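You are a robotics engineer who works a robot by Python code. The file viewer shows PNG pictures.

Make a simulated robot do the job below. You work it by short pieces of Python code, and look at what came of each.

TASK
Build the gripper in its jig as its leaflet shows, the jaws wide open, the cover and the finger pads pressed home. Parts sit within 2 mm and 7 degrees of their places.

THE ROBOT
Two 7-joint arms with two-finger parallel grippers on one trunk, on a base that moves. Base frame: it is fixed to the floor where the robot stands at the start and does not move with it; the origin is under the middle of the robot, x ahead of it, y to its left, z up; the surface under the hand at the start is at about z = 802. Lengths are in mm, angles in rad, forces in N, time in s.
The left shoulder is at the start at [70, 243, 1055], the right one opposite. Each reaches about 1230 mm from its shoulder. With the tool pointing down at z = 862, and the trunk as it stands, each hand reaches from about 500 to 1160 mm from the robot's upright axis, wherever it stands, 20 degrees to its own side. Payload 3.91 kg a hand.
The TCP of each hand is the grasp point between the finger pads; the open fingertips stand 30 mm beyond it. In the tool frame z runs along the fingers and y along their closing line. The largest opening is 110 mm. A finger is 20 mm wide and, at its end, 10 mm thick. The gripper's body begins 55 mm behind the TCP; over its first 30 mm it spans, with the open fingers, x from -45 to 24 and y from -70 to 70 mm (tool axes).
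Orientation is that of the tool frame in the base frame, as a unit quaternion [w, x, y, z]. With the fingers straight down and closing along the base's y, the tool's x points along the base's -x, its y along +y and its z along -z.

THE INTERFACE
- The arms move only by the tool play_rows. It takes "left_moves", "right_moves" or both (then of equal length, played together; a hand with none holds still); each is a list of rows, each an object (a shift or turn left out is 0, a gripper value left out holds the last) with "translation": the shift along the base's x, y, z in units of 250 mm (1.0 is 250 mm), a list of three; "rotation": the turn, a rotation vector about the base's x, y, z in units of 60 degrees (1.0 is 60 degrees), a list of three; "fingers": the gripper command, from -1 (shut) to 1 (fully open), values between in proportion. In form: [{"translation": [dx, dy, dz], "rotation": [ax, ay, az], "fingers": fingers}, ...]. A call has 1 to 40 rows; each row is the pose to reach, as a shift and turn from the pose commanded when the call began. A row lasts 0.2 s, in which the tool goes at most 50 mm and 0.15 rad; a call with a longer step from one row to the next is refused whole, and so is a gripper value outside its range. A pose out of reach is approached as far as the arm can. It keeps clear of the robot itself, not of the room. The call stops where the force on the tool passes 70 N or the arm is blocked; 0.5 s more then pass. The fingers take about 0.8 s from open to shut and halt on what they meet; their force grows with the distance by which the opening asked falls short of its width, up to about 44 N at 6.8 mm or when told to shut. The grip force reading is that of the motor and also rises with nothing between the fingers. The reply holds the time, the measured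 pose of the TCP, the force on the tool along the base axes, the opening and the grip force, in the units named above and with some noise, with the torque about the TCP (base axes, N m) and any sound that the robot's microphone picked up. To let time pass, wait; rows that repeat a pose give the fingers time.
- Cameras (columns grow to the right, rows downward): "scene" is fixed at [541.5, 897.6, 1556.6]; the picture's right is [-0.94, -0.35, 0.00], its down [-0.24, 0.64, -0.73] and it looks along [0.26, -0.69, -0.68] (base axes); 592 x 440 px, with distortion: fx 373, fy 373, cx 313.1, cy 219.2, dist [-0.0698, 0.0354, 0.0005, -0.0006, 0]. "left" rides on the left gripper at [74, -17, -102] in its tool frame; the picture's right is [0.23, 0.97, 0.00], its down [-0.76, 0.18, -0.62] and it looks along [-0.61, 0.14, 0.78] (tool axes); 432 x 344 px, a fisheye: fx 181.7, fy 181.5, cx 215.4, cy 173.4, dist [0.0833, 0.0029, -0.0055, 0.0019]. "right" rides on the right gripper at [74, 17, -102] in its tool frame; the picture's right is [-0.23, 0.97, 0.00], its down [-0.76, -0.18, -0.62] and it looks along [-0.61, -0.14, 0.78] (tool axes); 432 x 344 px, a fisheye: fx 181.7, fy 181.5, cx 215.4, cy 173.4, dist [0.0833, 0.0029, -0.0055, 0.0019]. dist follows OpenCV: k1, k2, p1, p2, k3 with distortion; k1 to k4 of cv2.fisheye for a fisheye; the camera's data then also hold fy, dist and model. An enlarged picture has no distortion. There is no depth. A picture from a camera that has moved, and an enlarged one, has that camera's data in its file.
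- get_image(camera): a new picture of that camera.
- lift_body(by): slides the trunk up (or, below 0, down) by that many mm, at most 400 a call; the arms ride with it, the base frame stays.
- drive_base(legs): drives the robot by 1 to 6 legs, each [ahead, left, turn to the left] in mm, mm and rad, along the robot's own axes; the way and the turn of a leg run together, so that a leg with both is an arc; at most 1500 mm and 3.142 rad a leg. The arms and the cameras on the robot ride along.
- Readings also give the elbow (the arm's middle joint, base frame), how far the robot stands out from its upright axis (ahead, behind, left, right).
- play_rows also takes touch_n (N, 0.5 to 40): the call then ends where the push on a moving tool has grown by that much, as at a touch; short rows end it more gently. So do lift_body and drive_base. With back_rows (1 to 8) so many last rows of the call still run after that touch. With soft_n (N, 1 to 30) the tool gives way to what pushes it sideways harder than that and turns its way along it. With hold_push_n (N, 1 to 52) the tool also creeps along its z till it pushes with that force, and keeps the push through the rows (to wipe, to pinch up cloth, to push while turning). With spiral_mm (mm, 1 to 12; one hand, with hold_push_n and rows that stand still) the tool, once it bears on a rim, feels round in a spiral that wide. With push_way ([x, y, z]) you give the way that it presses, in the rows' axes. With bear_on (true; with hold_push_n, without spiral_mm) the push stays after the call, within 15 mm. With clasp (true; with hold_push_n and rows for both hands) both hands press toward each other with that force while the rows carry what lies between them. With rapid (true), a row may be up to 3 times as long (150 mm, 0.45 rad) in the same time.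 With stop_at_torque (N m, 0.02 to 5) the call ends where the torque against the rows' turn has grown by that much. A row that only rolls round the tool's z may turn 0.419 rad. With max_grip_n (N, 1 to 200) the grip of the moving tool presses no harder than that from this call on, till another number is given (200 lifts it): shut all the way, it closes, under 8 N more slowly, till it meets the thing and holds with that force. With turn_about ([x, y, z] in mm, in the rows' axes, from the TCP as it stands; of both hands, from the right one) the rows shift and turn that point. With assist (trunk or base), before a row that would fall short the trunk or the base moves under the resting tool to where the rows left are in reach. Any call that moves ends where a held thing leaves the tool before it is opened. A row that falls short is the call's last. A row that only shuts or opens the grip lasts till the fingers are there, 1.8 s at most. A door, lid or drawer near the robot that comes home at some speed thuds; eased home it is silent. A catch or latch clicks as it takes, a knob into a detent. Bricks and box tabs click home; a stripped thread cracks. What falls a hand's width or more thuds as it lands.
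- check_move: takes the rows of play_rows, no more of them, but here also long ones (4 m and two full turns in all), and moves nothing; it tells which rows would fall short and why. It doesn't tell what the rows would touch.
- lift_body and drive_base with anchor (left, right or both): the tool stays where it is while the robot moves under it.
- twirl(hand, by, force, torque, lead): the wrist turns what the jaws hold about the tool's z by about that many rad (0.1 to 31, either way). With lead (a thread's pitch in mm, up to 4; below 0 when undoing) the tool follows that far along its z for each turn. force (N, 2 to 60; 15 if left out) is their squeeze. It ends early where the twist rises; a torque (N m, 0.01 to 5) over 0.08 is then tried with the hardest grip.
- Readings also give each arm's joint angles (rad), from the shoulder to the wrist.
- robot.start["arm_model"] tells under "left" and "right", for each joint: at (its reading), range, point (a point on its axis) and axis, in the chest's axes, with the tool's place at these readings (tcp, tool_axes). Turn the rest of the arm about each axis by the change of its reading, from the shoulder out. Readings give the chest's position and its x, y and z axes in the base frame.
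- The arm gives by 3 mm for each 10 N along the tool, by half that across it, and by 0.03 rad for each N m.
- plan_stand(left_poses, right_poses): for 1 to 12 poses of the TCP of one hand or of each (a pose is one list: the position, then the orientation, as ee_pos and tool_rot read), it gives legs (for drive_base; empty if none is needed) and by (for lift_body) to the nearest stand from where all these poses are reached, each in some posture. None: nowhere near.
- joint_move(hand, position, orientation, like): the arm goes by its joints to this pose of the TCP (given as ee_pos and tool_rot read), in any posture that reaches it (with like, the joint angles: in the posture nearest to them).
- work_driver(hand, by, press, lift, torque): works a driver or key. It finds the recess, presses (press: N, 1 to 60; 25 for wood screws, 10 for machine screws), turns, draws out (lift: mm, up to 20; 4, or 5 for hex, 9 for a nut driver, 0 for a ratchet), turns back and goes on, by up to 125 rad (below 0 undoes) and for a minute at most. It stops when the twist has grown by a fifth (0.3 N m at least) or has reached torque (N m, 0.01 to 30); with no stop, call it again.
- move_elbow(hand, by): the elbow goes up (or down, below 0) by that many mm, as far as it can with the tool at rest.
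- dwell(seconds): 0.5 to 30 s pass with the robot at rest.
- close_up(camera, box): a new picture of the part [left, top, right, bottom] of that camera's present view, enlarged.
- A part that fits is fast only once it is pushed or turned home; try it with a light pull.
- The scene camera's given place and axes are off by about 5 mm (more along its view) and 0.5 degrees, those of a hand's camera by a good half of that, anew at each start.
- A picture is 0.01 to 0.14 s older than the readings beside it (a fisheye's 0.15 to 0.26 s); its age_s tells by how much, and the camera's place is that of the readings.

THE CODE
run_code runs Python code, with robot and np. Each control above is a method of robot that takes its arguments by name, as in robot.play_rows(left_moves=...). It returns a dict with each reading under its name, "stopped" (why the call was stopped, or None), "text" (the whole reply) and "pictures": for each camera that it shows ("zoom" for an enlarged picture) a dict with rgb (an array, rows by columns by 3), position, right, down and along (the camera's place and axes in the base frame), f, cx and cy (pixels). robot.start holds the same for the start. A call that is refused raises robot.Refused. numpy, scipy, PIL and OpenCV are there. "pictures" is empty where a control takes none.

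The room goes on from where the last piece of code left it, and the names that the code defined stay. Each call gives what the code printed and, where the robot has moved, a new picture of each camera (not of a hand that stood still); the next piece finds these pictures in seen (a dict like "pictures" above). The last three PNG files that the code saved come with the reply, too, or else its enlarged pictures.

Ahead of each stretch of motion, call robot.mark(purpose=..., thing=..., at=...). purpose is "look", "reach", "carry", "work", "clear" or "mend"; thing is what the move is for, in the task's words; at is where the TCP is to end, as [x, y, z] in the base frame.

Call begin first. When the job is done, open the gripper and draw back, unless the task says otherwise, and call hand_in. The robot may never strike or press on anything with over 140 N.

Request:
begin()

```text
The code runs in /workdir/runs/start0.
clock: 0.0
left_ee_pos: [581.4, 269.6, 1093.8]
left_tool_rot: [-0.001, -0.001, 1.0, 0.0]
left_contact_force: [-0.2, 0.2, 0.0]
left_ft_torque: [0.03, -0.01, 0.0]
left_opening: 109.9
left_finger_force: 0.0
left_joint angles: [1.541, 0.997, -1.014, 2.168, -1.274, 2.011, -1.908]
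left_elbow: [391.6, 678.6, 1065.2]
right_ee_pos: [736.1, -350.9, 1101.9]
right_tool_rot: [-0.001, -0.001, 1.0, 0.0]
right_contact_force: [-0.8, 0.3, 0.1]
right_ft_torque: [0.01, -0.01, 0.01]
right_opening: 109.9
right_finger_force: 0.0
right_joint angles: [1.599, 0.965, -1.131, 1.796, -1.45, 2.012, -2.281]
right_elbow: [404.5, -667.7, 1078.9]
trunk travel left (down, up): [-500.0, 440.0]
robot x, y, heading: [-0.7, 3.1, -0.002]
stands out: [802.0, 270.0, 772.0, 763.0]
chest position: [10.0, -0.7, 1054.3]
chest axes: [[1.0, 0.0, -0.0088], [0.0, 1.0, 0.0002], [0.0088, -0.0002, 1.0]]
at 0 s; pictures: scene, right, left
```

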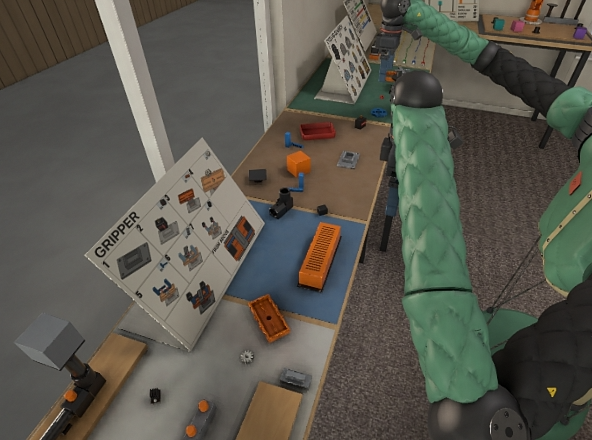

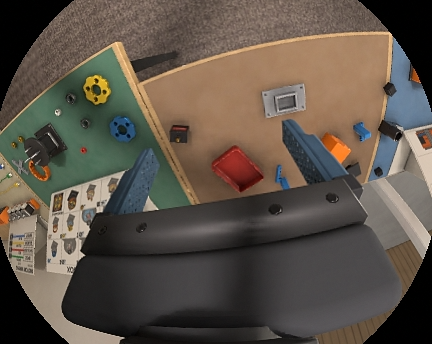

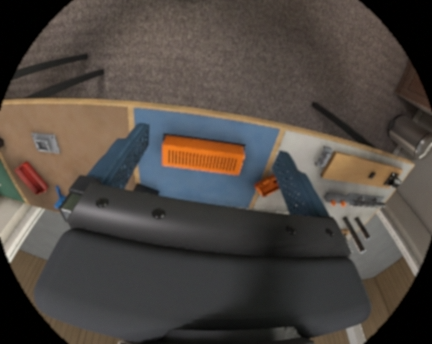

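```python
from PIL import Image
import cv2
print(robot.start.keys())
for k,v in robot.start['pictures'].items():
    print(k,{a:(b if a!='rgb' else b.shape) for a,b in v.items()})
def zoom(cam,box,name=None):
    r=robot.close_up(camera=cam,box=box)
    p=r['pictures']['zoom']
    if name: Image.fromarray(p['rgb']).save(name)
    return p
z1=zoom('scene',[80,130,280,355],'a.png')
print({a:(b if a!='rgb' else b.shape) for a,b in z1.items()})
z2=zoom('scene',[230,105,390,235],'b.png')
z3=zoom('scene',[130,270,330,440],'c.png')
```

```text
dict_keys(['stopped', 'text', 'clock', 'left_ee_pos', 'left_tool_rot', 'left_contact_force', 'left_ft_torque', 'left_opening', 'left_finger_force', 'left_joint angles', 'left_elbow', 'right_ee_pos', 'right_tool_rot', 'right_contact_force', 'right_ft_torque', 'right_opening', 'right_finger_force', 'right_joint angles', 'right_elbow', 'trunk travel left (down, up)', 'robot x, y, heading', 'stands out', 'chest position', 'chest axes', 'pictures', 'arm_model'])
scene {'position': array([ 541.5,  897.6, 1556.6]), 'right': array([-0.9371, -0.349 ,  0.    ]), 'down': array([-0.2371,  0.6367, -0.7338]), 'along': array([ 0.2561, -0.6876, -0.6794]), 'f': 373.0, 'cx': 313.1, 'cy': 219.2, 'fy': 373.0, 'dist': array([-0.0698,  0.0354,  0.0005, -0.0006,  0.    ]), 'model': 'radial', 'age_s': 0.074, 'rgb': (440, 592, 3)}
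right {'position': array([ 661.3, -336. , 1204.8]), 'right': array([ 2.282e-01,  9.737e-01, -5.000e-04]), 'down': array([ 0.7619, -0.1783,  0.6227]), 'along': array([ 0.6062, -0.1425, -0.7824]), 'f': 181.7, 'cx': 215.4, 'cy': 173.4, 'fy': 181.5, 'dist': array([ 0.0833,  0.0029, -0.0055,  0.0019]), 'model': 'fisheye', 'age_s': 0.21, 'rgb': (344, 432, 3)}
left {'position': array([ 508.1,  251.5, 1195.7]), 'right': array([-2.277e-01,  9.737e-01, -6.000e-04]), 'down': array([0.762 , 0.1787, 0.6224]), 'along': array([ 0.6062,  0.1413, -0.7826]), 'f': 181.7, 'cx': 215.4, 'cy': 173.4, 'fy': 181.5, 'dist': array([ 0.0833,  0.0029, -0.0055,  0.0019]), 'model': 'fisheye', 'age_s': 0.213, 'rgb': (344, 432, 3)}
{'position': array([ 541.5,  897.6, 1556.6]), 'right': array([-0.9371, -0.349 ,  0.    ]), 'down': array([-0.2371,  0.6367, -0.7338]), 'along': array([ 0.2561, -0.6876, -0.6794]), 'f': 717.2, 'cx': 557.8, 'cy': 175.9, 'age_s': 0.074, 'rgb': (444, 592, 3)}
at 0 s; pictures: a.png, b.png, c.png
```

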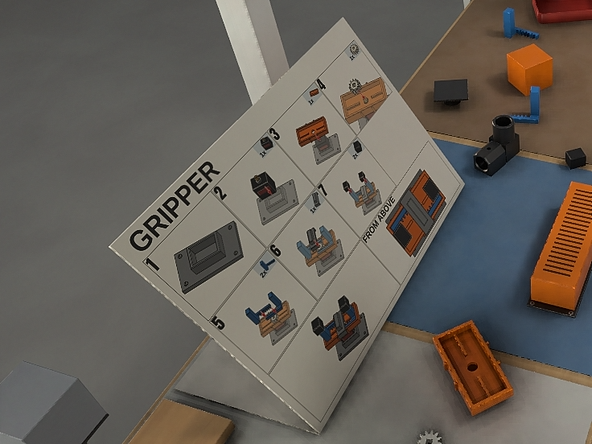

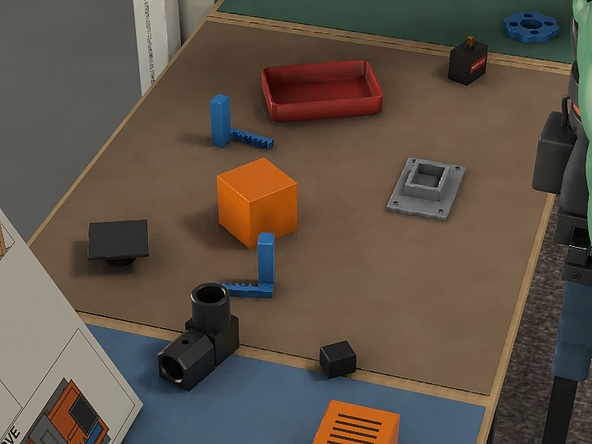

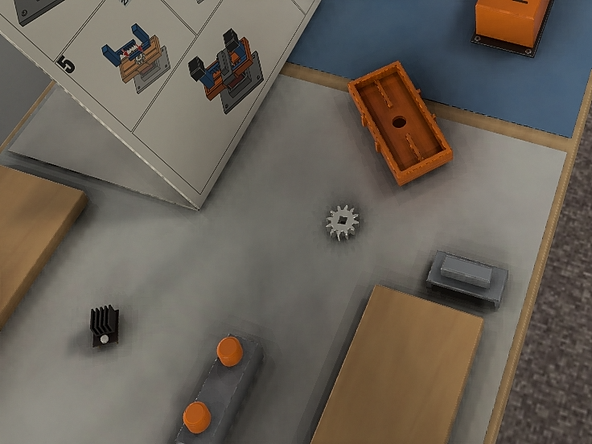

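```python
Z={}
Z['l1']=zoom('scene',[105,205,185,285],'a.png')
Z['l2']=zoom('scene',[155,150,235,230],'b.png')
Z['l3']=zoom('scene',[135,245,225,325],'c.png')
```

```text
at 0 s; pictures: a.png, b.png, c.png
```

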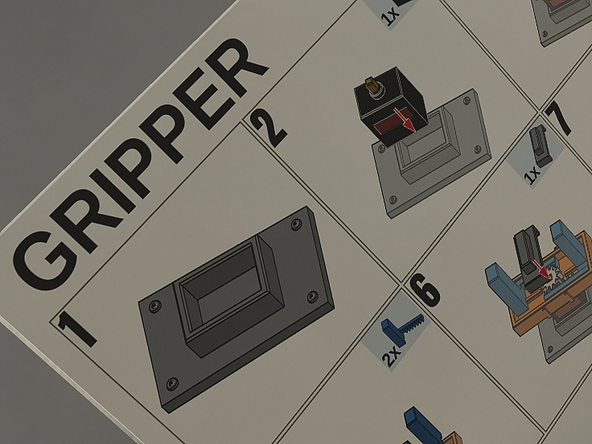

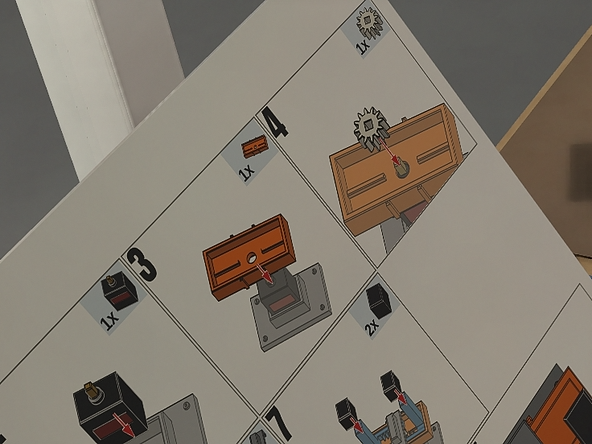

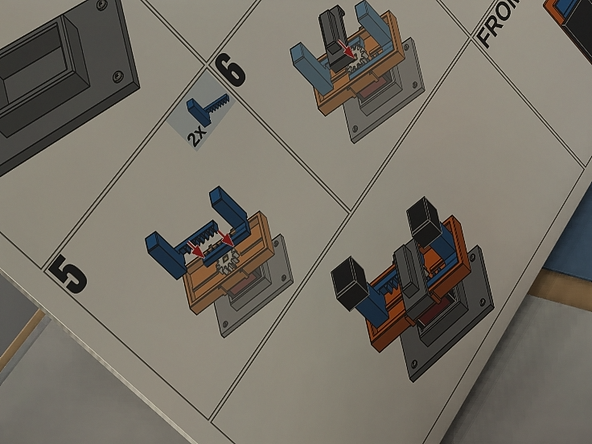

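```python
Z['l4']=zoom('scene',[165,195,245,275],'a.png')
Z['l5']=zoom('scene',[200,195,280,275],'b.png')
```

```text
at 0 s; pictures: a.png, b.png
```

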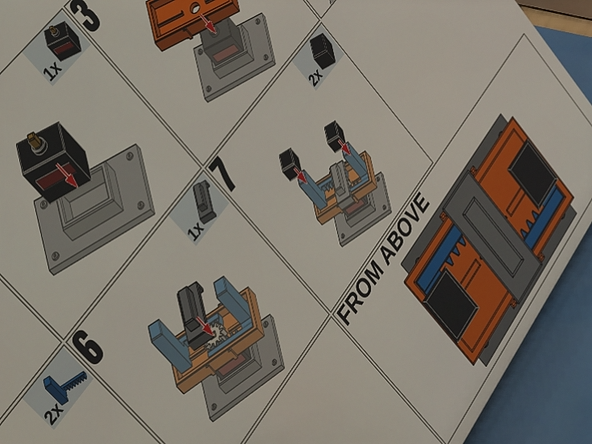

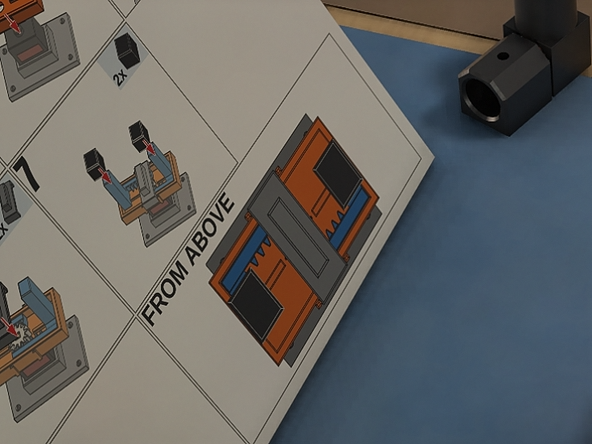

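```python
def ray(p,u,v):
    u=np.atleast_1d(np.array(u,float));v=np.atleast_1d(np.array(v,float))
    m=p.get('model')
    K=np.array([[p['f'],0,p['cx']],[0,p.get('fy',p['f']),p['cy']],[0,0,1]])
    pts=np.stack([u,v],-1).reshape(-1,1,2)
    if m=='radial': n=cv2.undistortPoints(pts,K,p['dist']).reshape(-1,2)
    elif m=='fisheye': n=cv2.fisheye.undistortPoints(pts,K,p['dist']).reshape(-1,2)
    else: n=np.stack([(u-p['cx'])/p['f'],(v-p['cy'])/p.get('fy',p['f'])],-1)
    d=n[:,:1]*p['right']+n[:,1:]*p['down']+p['along']
    return d/np.linalg.norm(d,axis=1,keepdims=True)
def proj(p,P):
    P=np.array(P,float); sh=P.shape[:-1]; P=P.reshape(-1,3)-p['position']
    X=np.stack([P@p['right'],P@p['down'],P@p['along']],-1)
    m=p.get('model'); fy=p.get('fy',p['f'])
    if m=='radial':
        x=X[:,0]/X[:,2];y=X[:,1]/X[:,2];k1,k2,p1,p2,k3=p['dist'];r2=x*x+y*y
        s=1+k1*r2+k2*r2*r2+k3*r2**3
        xd=x*s+2*p1*x*y+p2*(r2+2*x*x);yd=y*s+p1*(r2+2*y*y)+2*p2*x*y
    elif m=='fisheye':
        r=np.hypot(X[:,0],X[:,1])+1e-12;th=np.arctan2(r,X[:,2]);k=p['dist']
        td=th*(1+k[0]*th**2+k[1]*th**4+k[2]*th**6+k[3]*th**8)
        xd=X[:,0]/r*td;yd=X[:,1]/r*td
    else: xd=X[:,0]/X[:,2];yd=X[:,1]/X[:,2]
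    return np.stack([p['f']*xd+p['cx'],fy*yd+p['cy']],-1).reshape(sh+(2,))
def onz(p,u,v,z):
    d=ray(p,u,v);t=(z-p['position'][2])/d[:,2]
    r=p['position']+d*t[:,None]
    return r[0] if len(r)==1 else r
def tri(obs):
    A=np.zeros((3,3));b=np.zeros(3);ds=[]
    for p,u,v in obs:
        d=ray(p,u,v)[0];M=np.eye(3)-np.outer(d,d);A+=M;b+=M@p['position'];ds.append((M,p['position']))
    X=np.linalg.solve(A,b)
    return X,[round(float(np.linalg.norm(M@(X-o))),2) for M,o in ds]
np.set_printoptions(precision=2,suppress=True,linewidth=150)
S=robot.start['pictures']['scene']
c=[(109,246),(345,16),(465,184),(320,433)]
ds=[ray(z1,*q)[0] for q in c]
# parallelogram: a - b + c - d=0
M=np.stack([ds[0],-ds[1],ds[2],-ds[3]],1)
t=np.linalg.svd(M)[2][-1];t=np.abs(t)
sc=(802-S['position'][2])/(ds[3][2]*t[3]);C=np.array([S['position']+ds[i]*t[i]*sc for i in range(4)])
print(C,[np.linalg.norm(C[i]-C[(i+1)%4]) for i in range(4)])
tiles=[]
for x in range(80,270,60):
    for y in range(130,350,45):
        tiles.append(zoom('scene',[x,y,x+80,y+60]))
def render(P,tiles):
    out=np.zeros(P.shape[:2]+(3,),np.float32);W=np.zeros(P.shape[:2],np.float32)
    for t in tiles:
        uv=proj(t,P).astype(np.float32);h,w=t['rgb'].shape[:2]
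        wt=np.clip(np.minimum(np.minimum(uv[...,0],w-1-uv[...,0]),np.minimum(uv[...,1],h-1-uv[...,1])),0,40)
        if wt.max()<=0: continue
        out+=cv2.remap(t['rgb'],uv[...,0],uv[...,1],cv2.INTER_CUBIC).astype(np.float32)*wt[...,None];W+=wt
    return np.clip(out/np.maximum(W,1e-6)[...,None],0,255).astype(np.uint8)
def leaf(u0,u1,v0,v1,w,name):
    ar=np.linalg.norm(C[3]-C[0])/np.linalg.norm(C[1]-C[0])
    h=int(w*(v1-v0)/(u1-u0)*ar)
    U,V=np.meshgrid(np.linspace(u0,u1,w),np.linspace(v0,v1,h))
    P=C[0]+U[...,None]*(C[1]-C[0])+V[...,None]*(C[3]-C[0])
    im=render(P,tiles);im=(255*np.clip(im/200.,0,1)**0.8).astype(np.uint8)
    Image.fromarray(im).save(name)
leaf(0,1,0,1,1400,'a.png')
```

```text
[[1070.62  634.77 1071.52]
 [1098.21  209.07 1067.42]
 [ 954.87  196.75  797.9 ]
 [ 927.28  622.45  802.  ]] [np.float64(426.61863284717595), np.float64(305.5209034797094), np.float64(426.61863284717583), np.float64(305.5209034797094)]
at 0 s; pictures: a.png
```

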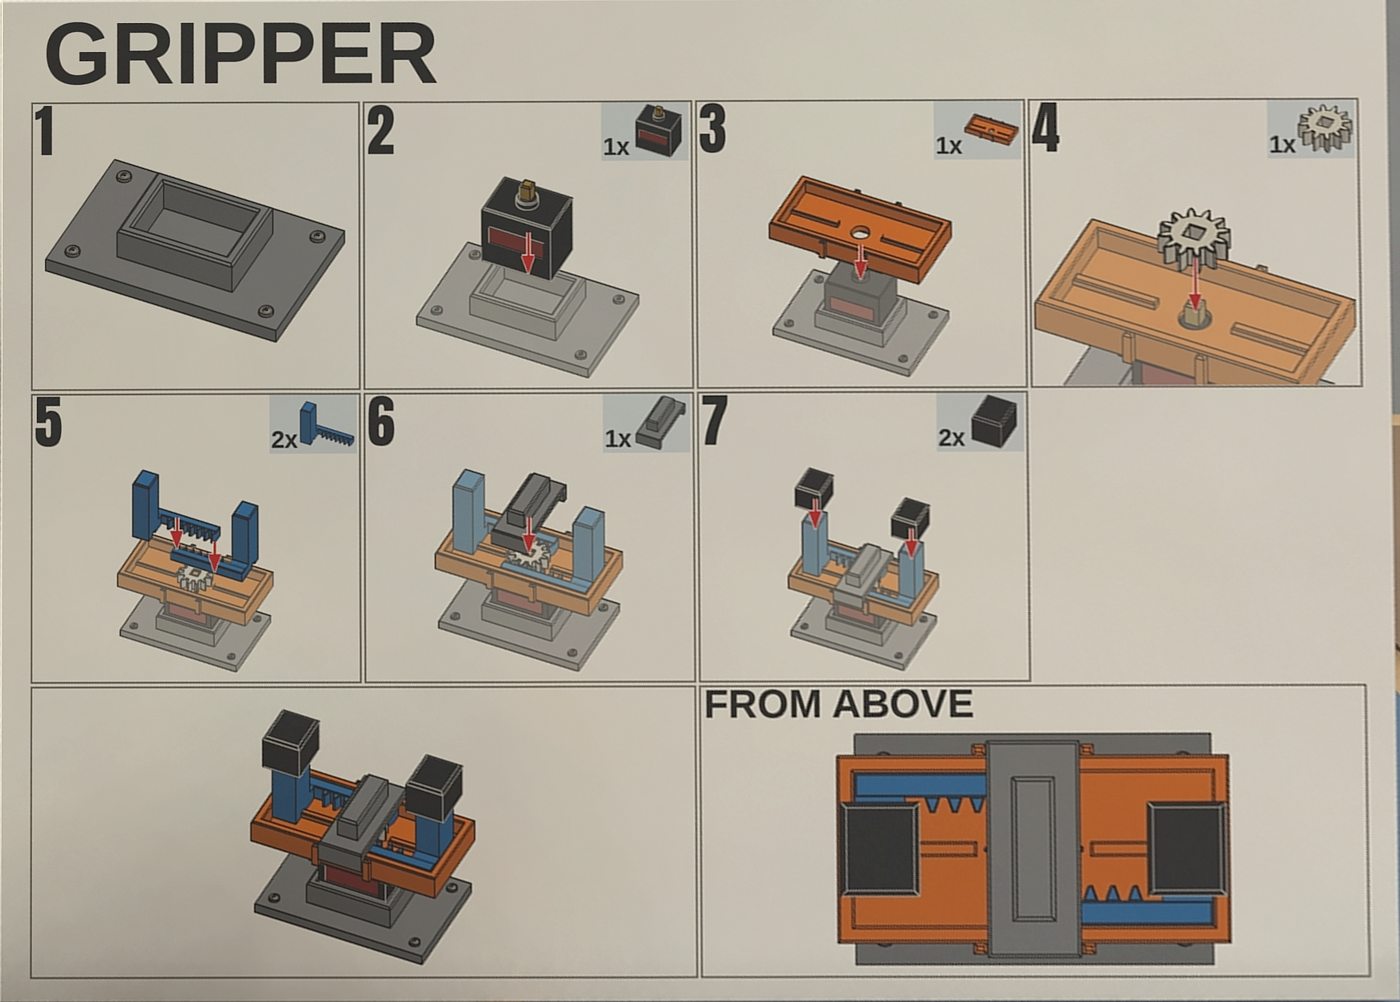

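```python
leaf(0.02,0.5,0.39,0.69,1500,'a.png')
leaf(0.49,0.99,0.09,0.39,1500,'b.png')
leaf(0.15,0.92,0.68,0.98,1800,'c.png')
```

```text
at 0 s; pictures: a.png, b.png, c.png
```

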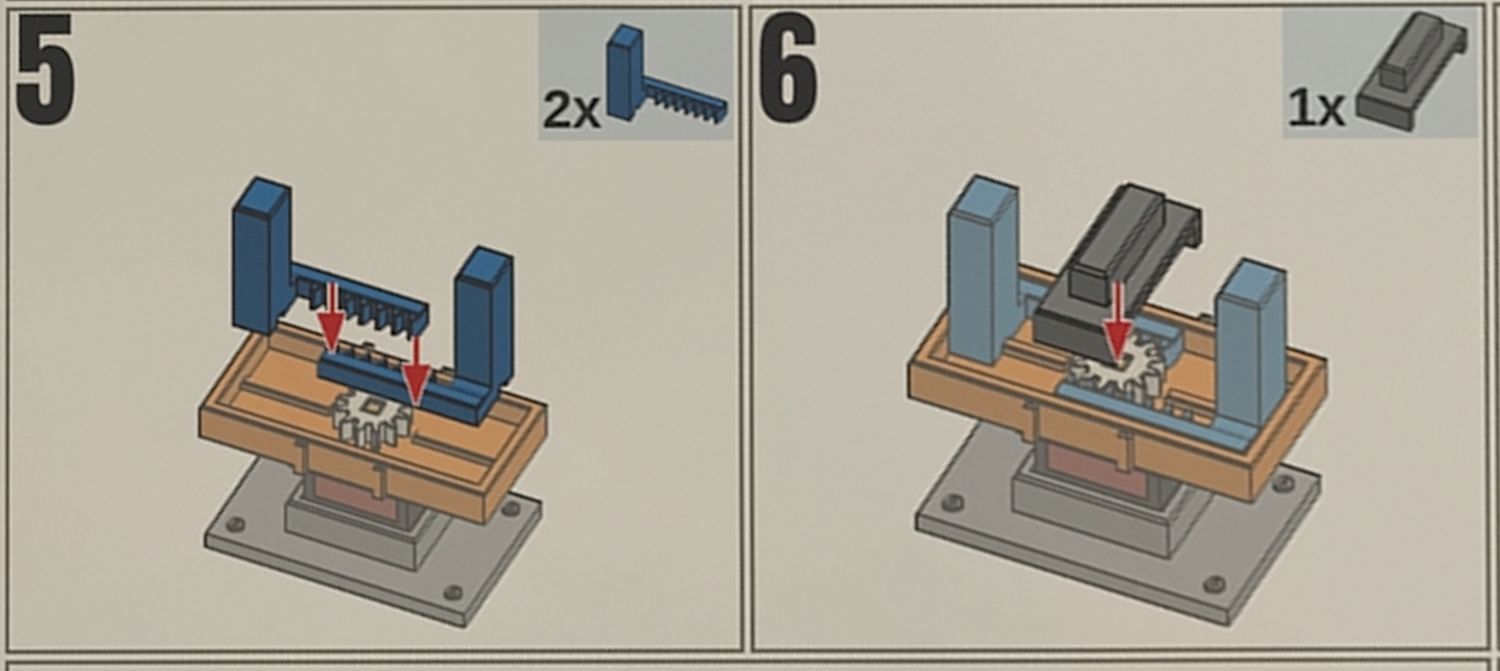

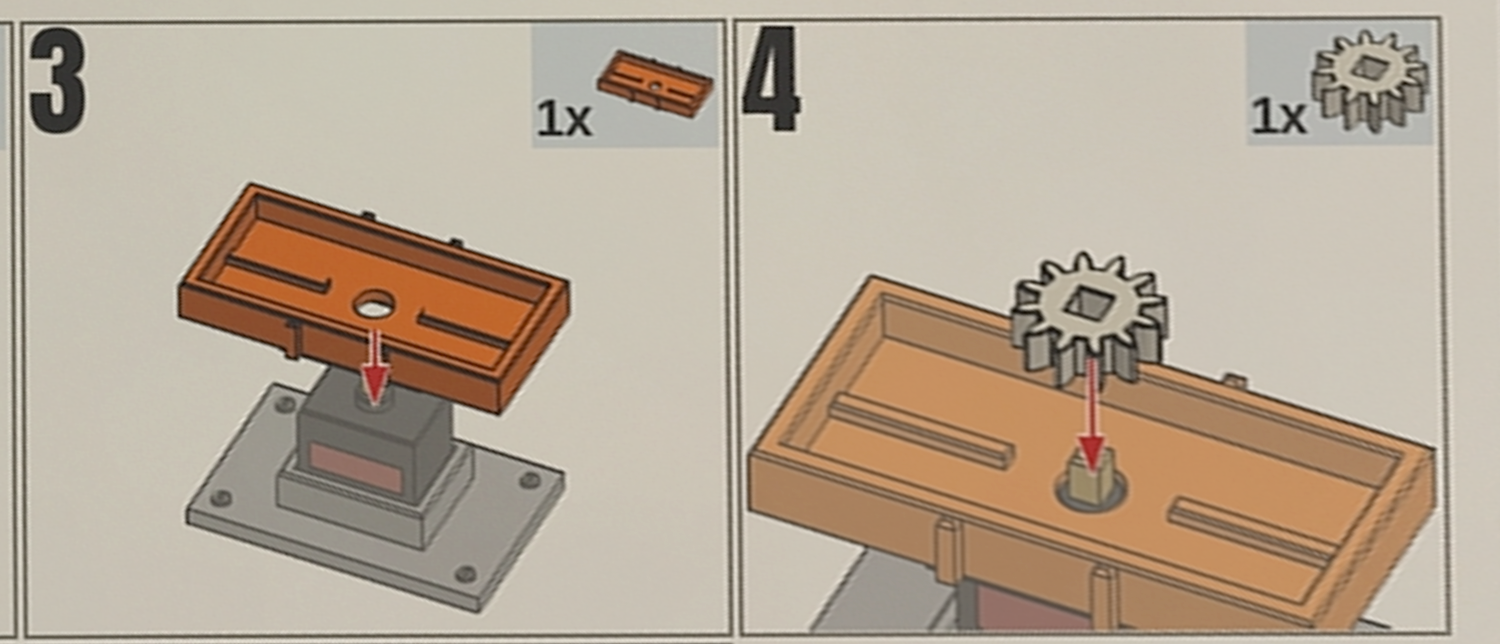

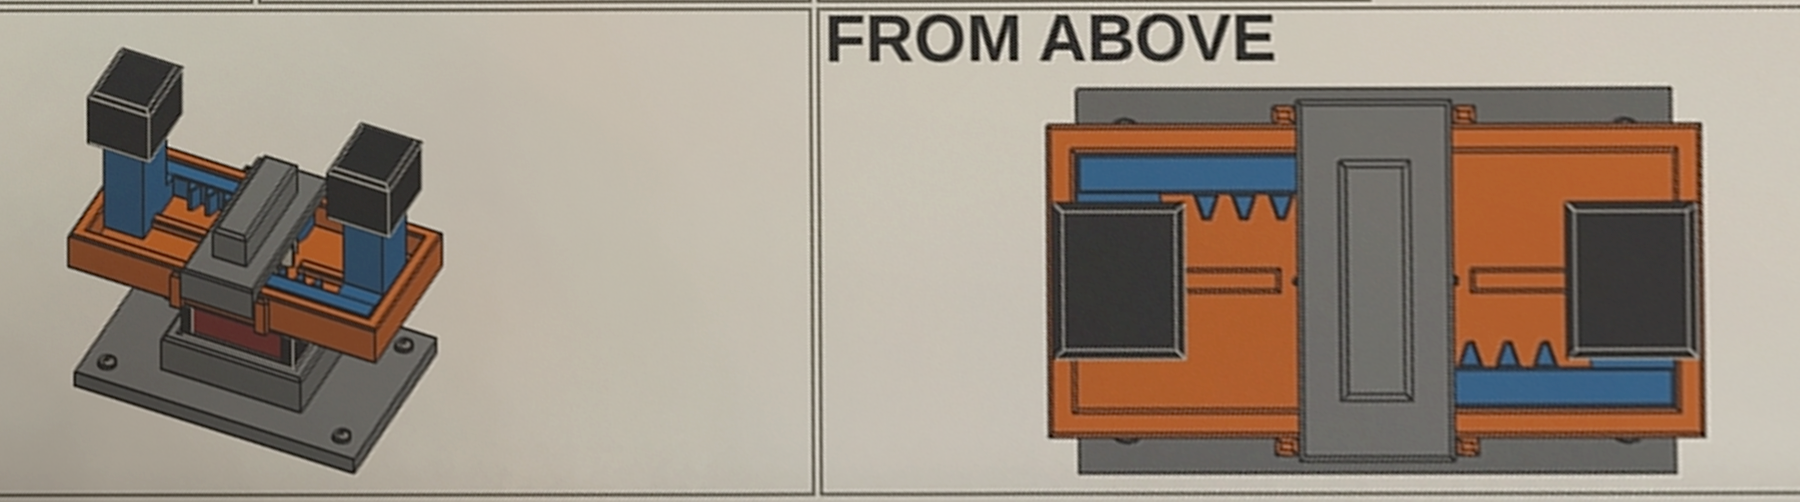

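```python
Z['r1']=zoom('right',[140,60,300,200],'a.png')
Z['r2']=zoom('right',[270,60,430,200],'b.png')
Z['r3']=zoom('left',[240,110,420,260],'c.png')
for k in ['r1','r2','r3']: print({a:(b if a!='rgb' else b.shape) for a,b in Z[k].items()})
```

```text
{'position': array([ 661.3, -336. , 1204.8]), 'right': array([ 0.23,  0.97, -0.  ]), 'down': array([ 0.76, -0.18,  0.62]), 'along': array([ 0.61, -0.14, -0.78]), 'f': 417.6, 'cx': 201.9, 'cy': 337.6, 'age_s': 0.21, 'rgb': (432, 432, 3)}
{'position': array([ 661.3, -336. , 1204.8]), 'right': array([ 0.23,  0.97, -0.  ]), 'down': array([ 0.76, -0.18,  0.62]), 'along': array([ 0.61, -0.14, -0.78]), 'f': 181.7, 'cx': 42.2, 'cy': 389.4, 'age_s': 0.21, 'rgb': (432, 432, 3)}
{'position': array([ 508.1,  251.5, 1195.7]), 'right': array([-0.23,  0.97, -0.  ]), 'down': array([0.76, 0.18, 0.62]), 'along': array([ 0.61,  0.14, -0.78]), 'f': 251.0, 'cx': -34.3, 'cy': 186.1, 'age_s': 0.213, 'rgb': (432, 432, 3)}
at 0 s; pictures: a.png, b.png, c.png
```

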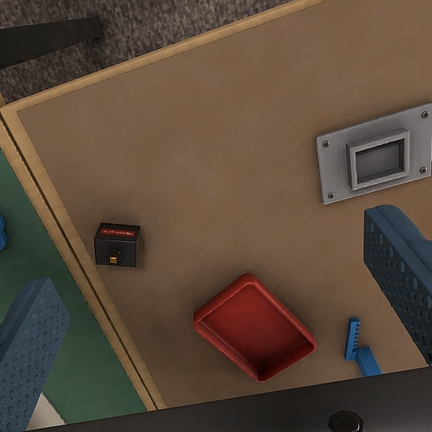

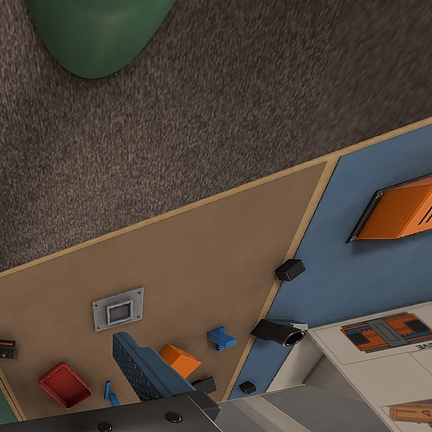

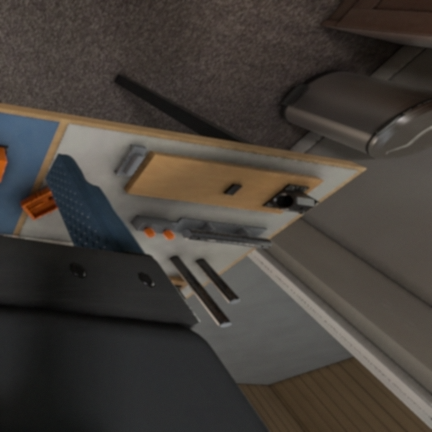

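```python
def top(pics,x0,x1,y0,y1,z,s,name=None,grid=50,gain=1.0):
    # image: right = -y, up = +x
    ys=np.arange(y1,y0,-1/s);xs=np.arange(x1,x0,-1/s)
    Y,X=np.meshgrid(ys,xs);P=np.stack([X,Y,np.full_like(X,z)],-1)
    im=render(P,pics).copy()
    if gain!=1: im=(255*(im/255.)**(1/gain)).astype(np.uint8)
    if grid:
        for y in np.arange(np.ceil(y0/grid)*grid,y1,grid):
            u=int(round((y1-y)*s));cv2.line(im,(u,0),(u,8),(255,255,0),1);cv2.putText(im,'%d'%y,(u+2,18),0,0.35,(255,255,0),1)
            for x in np.arange(np.ceil(x0/grid)*grid,x1,grid):
                v=int(round((x1-x)*s));cv2.drawMarker(im,(u,v),(0,255,255),cv2.MARKER_CROSS,5,1)
        for x in np.arange(np.ceil(x0/grid)*grid,x1,grid):
            v=int(round((x1-x)*s));cv2.line(im,(0,v),(8,v),(255,255,0),1);cv2.putText(im,'%d'%x,(10,v+4),0,0.35,(255,255,0),1)
    if name: Image.fromarray(im).save(name)
    return im
ST=[]
for x in range(100,400,70):
    for y in range(105,400,55):
        ST.append(zoom('scene',[x,y,x+88,min(y+66,440)]))
RT=[]
for x in range(150,400,45):
    for y in range(60,200,45):
        RT.append(zoom('right',[x,y,min(x+66,432),y+66]))
top(ST,540,1150,-550,850,802,1.2,'a.png');top(RT,540,1150,-550,850,802,1.2,'b.png');
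```

```text
at 0 s; pictures: a.png, b.png
```

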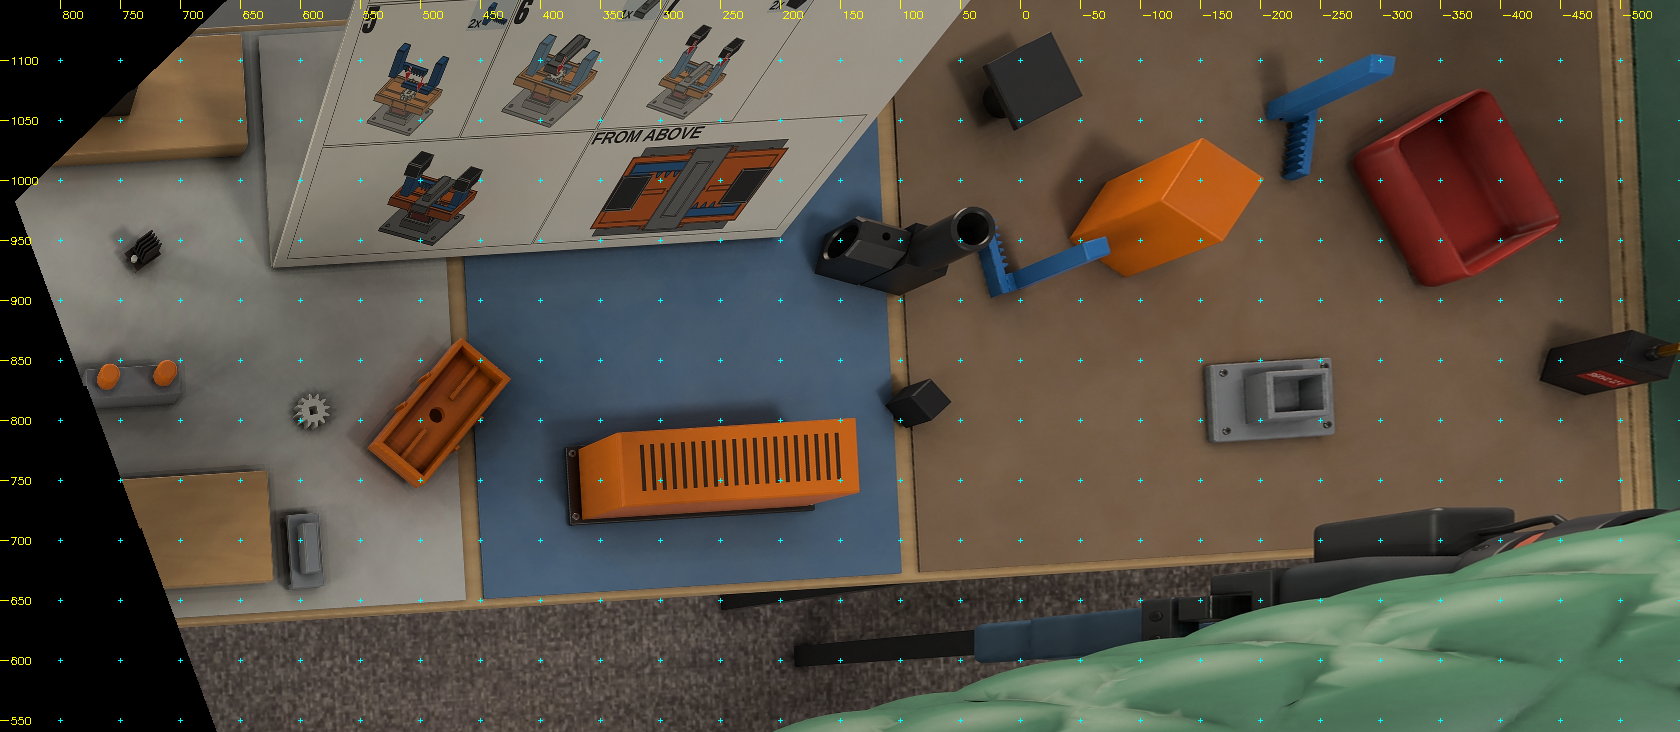

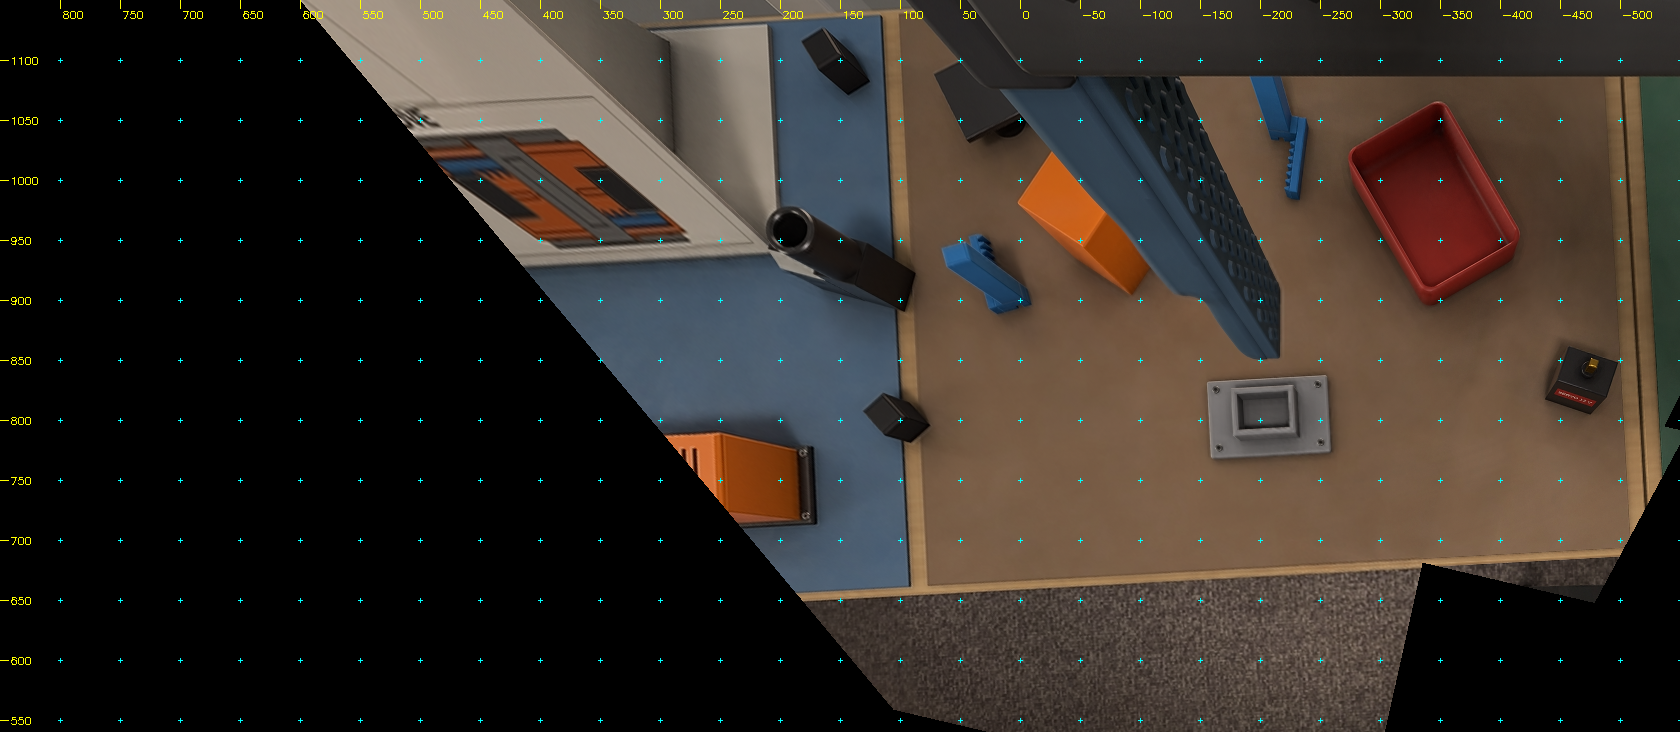

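```python
import pprint
pprint.pprint(robot.start['arm_model'],width=200)
def zat(cam,P,half,name=None,base=None):
    b=base if base is not None else (S if cam=='scene' else CUR[cam])
    u,v=proj(b,np.array(P,float))
    h,w=b['rgb'].shape[:2]
    hx=half*(4/3 if cam=='scene' else 1)
    u=min(max(u,hx),w-hx);v=min(max(v,half),h-half)
    return zoom(cam,[float(u-hx),float(v-half),float(u+hx),float(v+half)],name)
CUR=dict(robot.start['pictures'])
def show(p,name,k=2,gain=1.3,crop=None,pts=None,lines=None,ticks=True):
    im=p['rgb']
    x0=y0=0
    if crop is not None:
        x0,y0,x1,y1=[int(a) for a in crop];x0=max(x0,0);y0=max(y0,0);im=im[y0:y1,x0:x1]
    im=cv2.resize(im,None,fx=k,fy=k,interpolation=cv2.INTER_CUBIC)
    im=(255*(im/255.)**(1/gain)).astype(np.uint8).copy()
    f=lambda uv:(int(round(((uv[0]-x0+.5)*k-.5)*16)),int(round(((uv[1]-y0+.5)*k-.5)*16)))
    if lines is not None:
        for a,b in lines:
            q=proj(p,np.linspace(a,b,6))
            for i in range(5): cv2.line(im,f(q[i]),f(q[i+1]),(0,255,0),1,cv2.LINE_AA,4)
    if pts is not None:
        for P in pts: cv2.circle(im,f(proj(p,np.array(P,float))),32,(255,0,255),1,cv2.LINE_AA,4)
    if name: Image.fromarray(im).save(name)
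    return im
a=zat('right',[803,-208,810],28);b=zat('right',[828,-462,820],22);c_=zat('scene',[818,-208,810],22);d=zat('scene',[845,-462,820],16)
for q in (a,b,c_,d): print(q['f'],q['rgb'].shape)
Image.fromarray(np.hstack([show(a,None),show(b,None)])).save('a.png')
show(c_,'b.png');show(d,'c.png');
Z['jr0']=a;Z['sr0']=b;Z['js0']=c_;Z['ss0']=d
```

```text
{'left': {'at': [1.54025, 0.99606, -1.01456, 2.1684, -1.27461, 2.01027, -1.90852],
          'axis': [[0.0, -1.0, 0.0002], [0.0218, 0.0002, 0.9998], [-0.5434, -0.8394, 0.012], [0.4246, -0.2872, -0.8586], [-0.2929, 0.8538, -0.4304], [0.9433, 0.3315, 0.0157], [-0.0166, 0.0, 0.9999]],
          'point': [[60.8, 156.1, 1.2], [60.8, 242.7, 1.2], [148.9, 378.9, -0.7], [381.5, 679.5, 13.8], [460.1, 559.3, 92.8], [559.5, 269.4, 239.0], [560.4, 269.4, 184.0]],
          'range': [[-1.15192, 2.96706], [-0.40143, 2.56563], [-2.56563, 2.56563], [0.03491, 2.51327], [-2.86234, 2.86234], [-2.00713, 2.00713], [-3.00197, 3.00197]],
          'slides': [False, False, False, False, False, False, False],
          'tcp': [562.7, 269.4, 49.0],
          'tool_axes': [[-0.9999, -0.0002, -0.0166], [-0.0002, 1.0, 0.0], [0.0166, 0.0, -0.9999]]},
 'right': {'at': [1.59837, 0.96517, -1.13062, 1.79664, -1.4495, 2.01236, -2.28045],
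           'axis': [[0.0, -1.0, 0.0002],
                    [0.0363, -0.0002, -0.9993],
                    [0.5689, -0.8222, 0.0209],
                    [-0.383, -0.2424, 0.8914],
                    [0.5819, 0.6861, 0.4366],
                    [-0.7585, 0.6515, -0.013],
                    [0.0166, -0.0007, -0.9999]],
           'point': [[60.8, -155.6, 1.3], [60.8, -242.3, 1.3], [153.0, -375.7, 4.7], [395.4, -667.8, 29.4], [515.0, -583.6, 103.7], [712.5, -350.7, 251.9], [713.4, -350.8, 196.9]],
           'range': [[-1.15192, 2.96706], [-0.40143, 2.56563], [-2.56563, 2.56563], [0.03491, 2.51327], [-2.86234, 2.86234], [-2.00713, 2.00713], [-3.00197, 3.00197]],
           'slides': [False, False, False, False, False, False, False],
           'tcp': [715.7, -350.9, 61.9],
           'tool_axes': [[-0.9999, -0.0001, -0.0166], [0.0, 1.0, -0.0007], [0.0166, -0.0007, -0.9999]]}}
1083.2 (432, 432, 3)
1611.6 (432, 432, 3)
3721.9 (444, 592, 3)
5052.6 (444, 592, 3)
at 0 s; pictures: a.png, b.png, c.png
```

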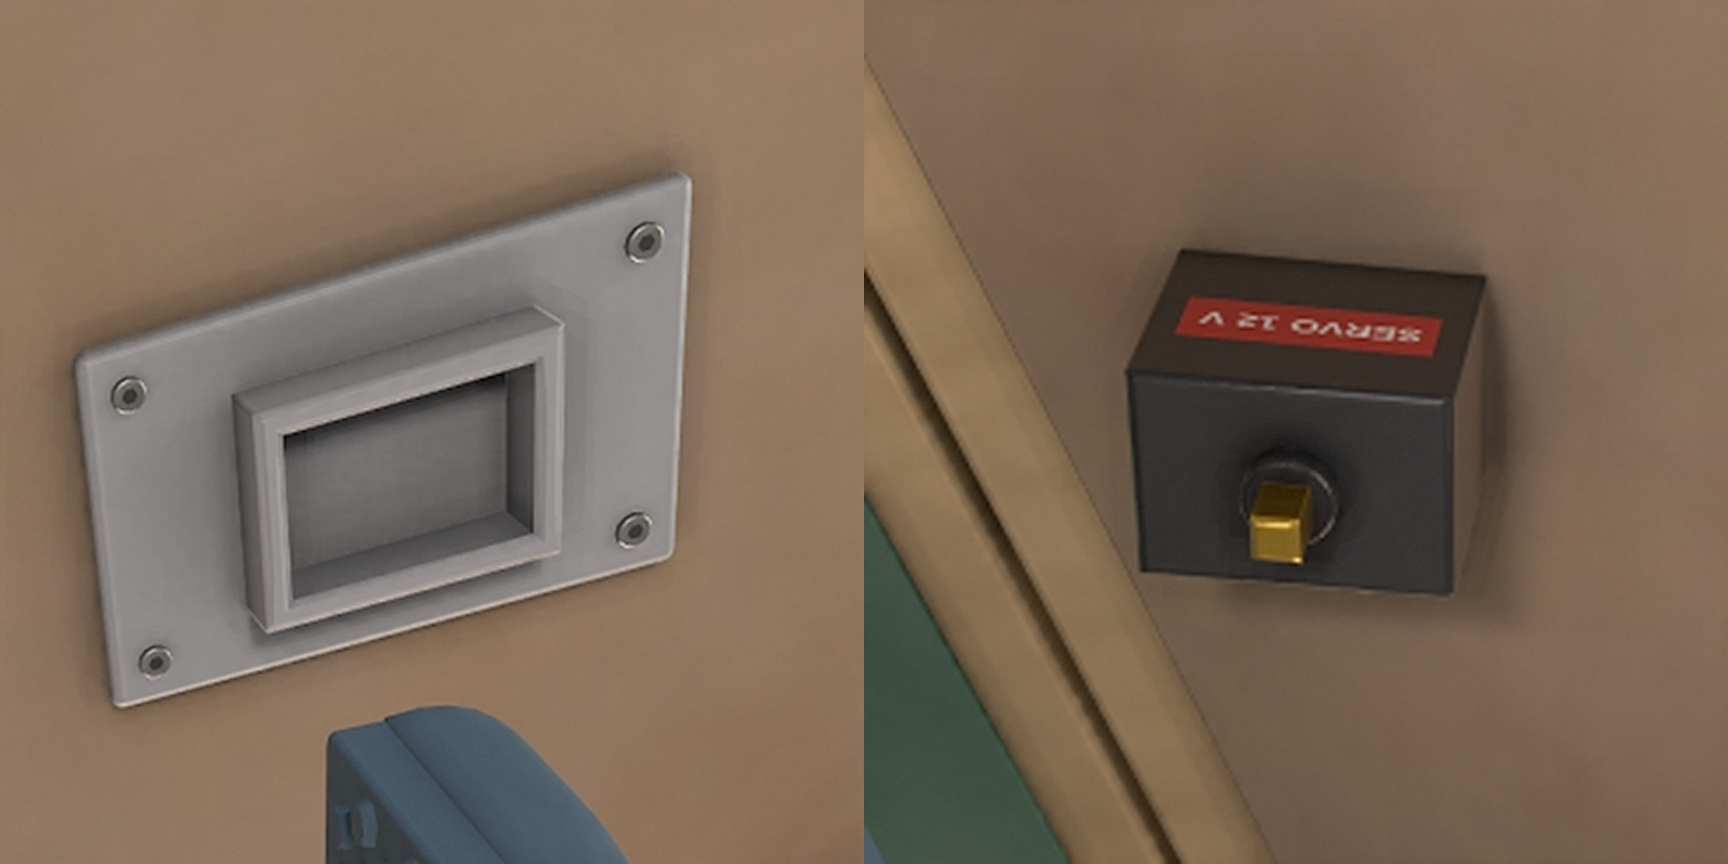

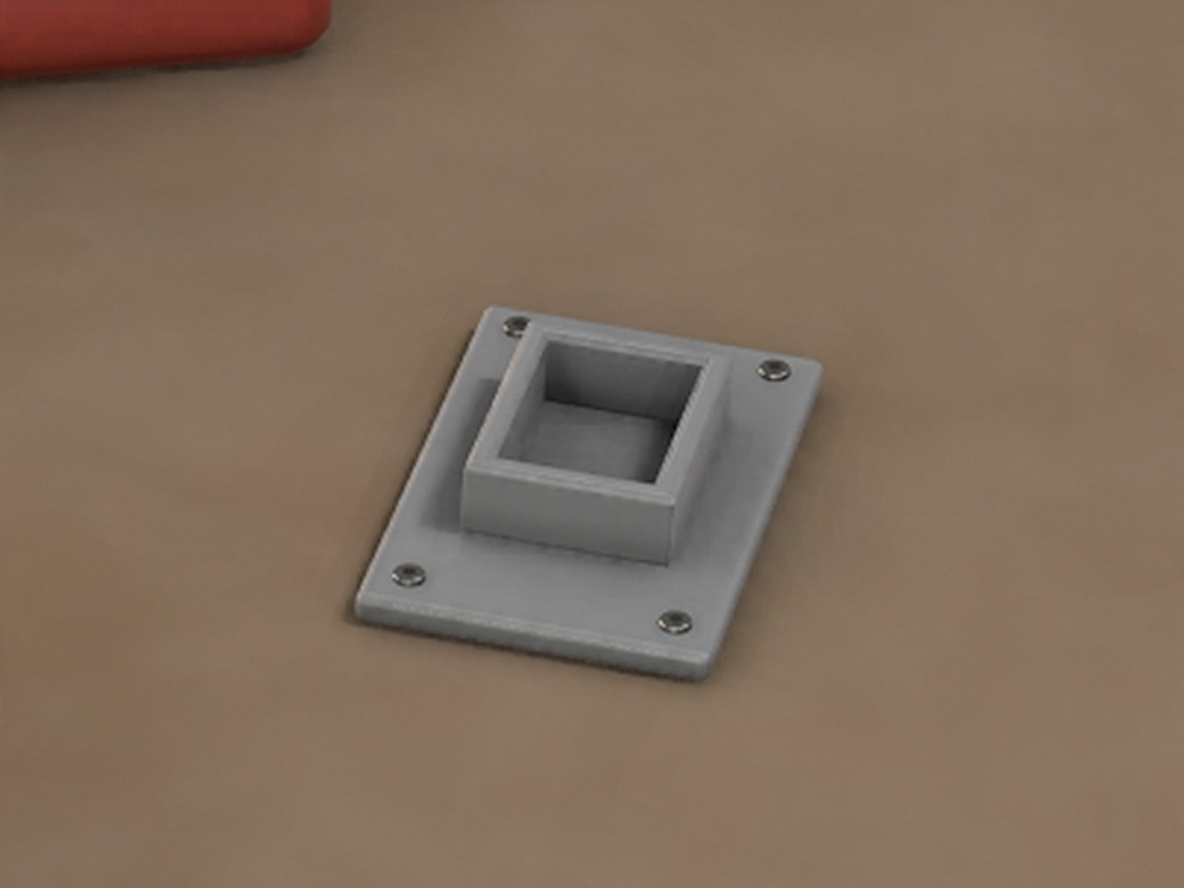

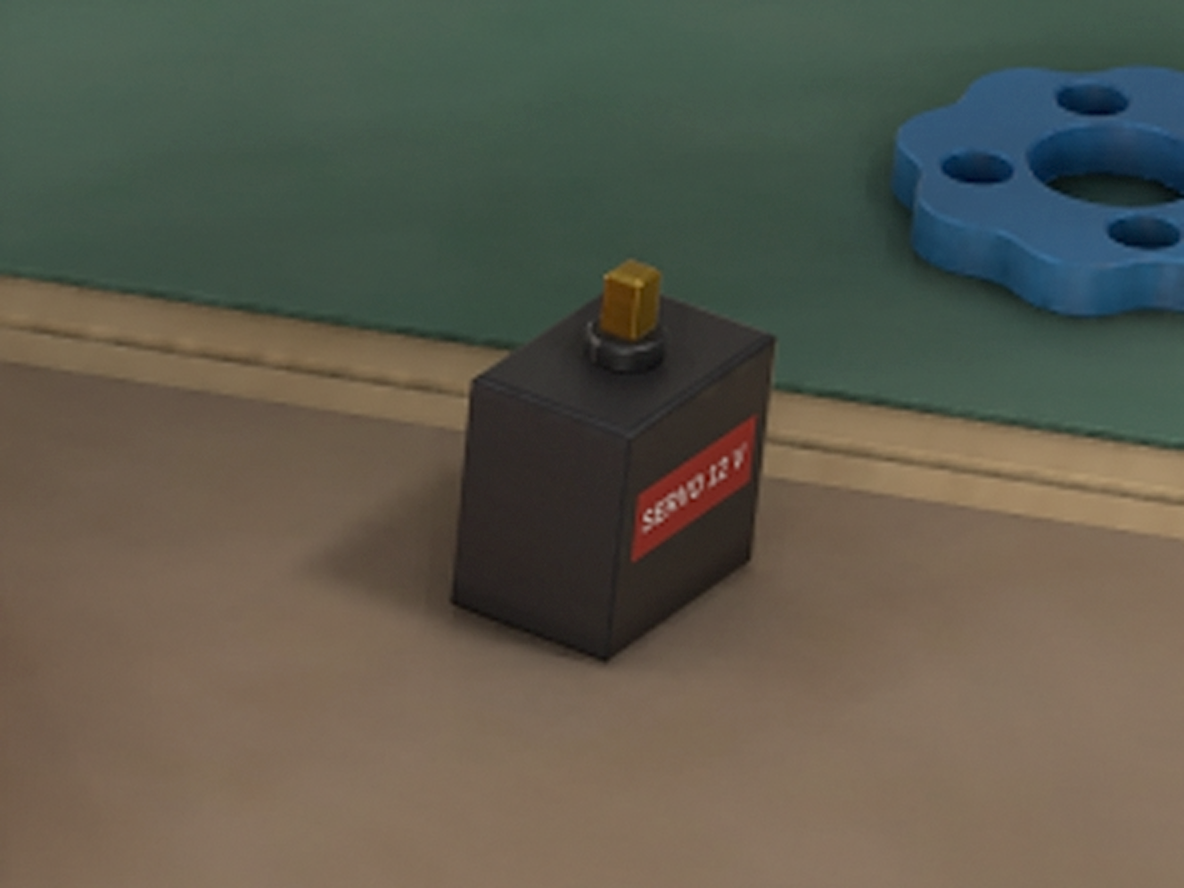

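```python
from scipy.spatial.transform import Rotation as Ro
from scipy.optimize import least_squares
r=robot.close_up(camera='right',box=[110,110,190,190]);print(r.keys());print(r['text'])
def qR(q): return Ro.from_quat([q[1],q[2],q[3],q[0]])
ST0=robot.start
def toolpts(st,h,P): return np.array(st[h+'_ee_pos'])+qR(st[h+'_tool_rot']).apply(P)
def fingerlines(st,h):
    o=st[h+'_opening']/2;L=[]
    for s in (-1,1):
        q=toolpts(st,h,np.array([[-10,s*o,30],[10,s*o,30],[10,s*(o+10),30],[-10,s*(o+10),30],[-10,s*o,0],[10,s*o,0]]))
        L+=[(q[0],q[1]),(q[1],q[2]),(q[2],q[3]),(q[3],q[0]),(q[0],q[4]),(q[1],q[5])]
    return L
a=zat('right',toolpts(ST0,'right',[0,-57,15]),36);b=zat('right',toolpts(ST0,'right',[0,57,15]),36)
Z['fr0a']=a;Z['fr0b']=b
L=fingerlines(ST0,'right')
Image.fromarray(np.hstack([show(a,None,lines=L),show(b,None,lines=L)])).save('a.png')
a=zat('left',toolpts(ST0,'left',[0,-57,15]),36);b=zat('left',toolpts(ST0,'left',[0,57,15]),36)
Z['fl0a']=a;Z['fl0b']=b
L=fingerlines(ST0,'left')
Image.fromarray(np.hstack([show(a,None,lines=L),show(b,None,lines=L)])).save('b.png')
a=zat('scene',toolpts(ST0,'right',[0,0,-60]),50);b=zat('scene',toolpts(ST0,'left',[0,0,-20]),50)
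Image.fromarray(np.hstack([show(a,None,1.5,lines=fingerlines(ST0,'right')),show(b,None,1.5,lines=L)])).save('c.png')
```

```text
dict_keys(['stopped', 'text', '4.61 times; it has an f, cx and cy of its own', 'pictures'])
4.61 times; it has an f, cx and cy of its own
at 0 s; pictures: a.png, b.png, c.png
```

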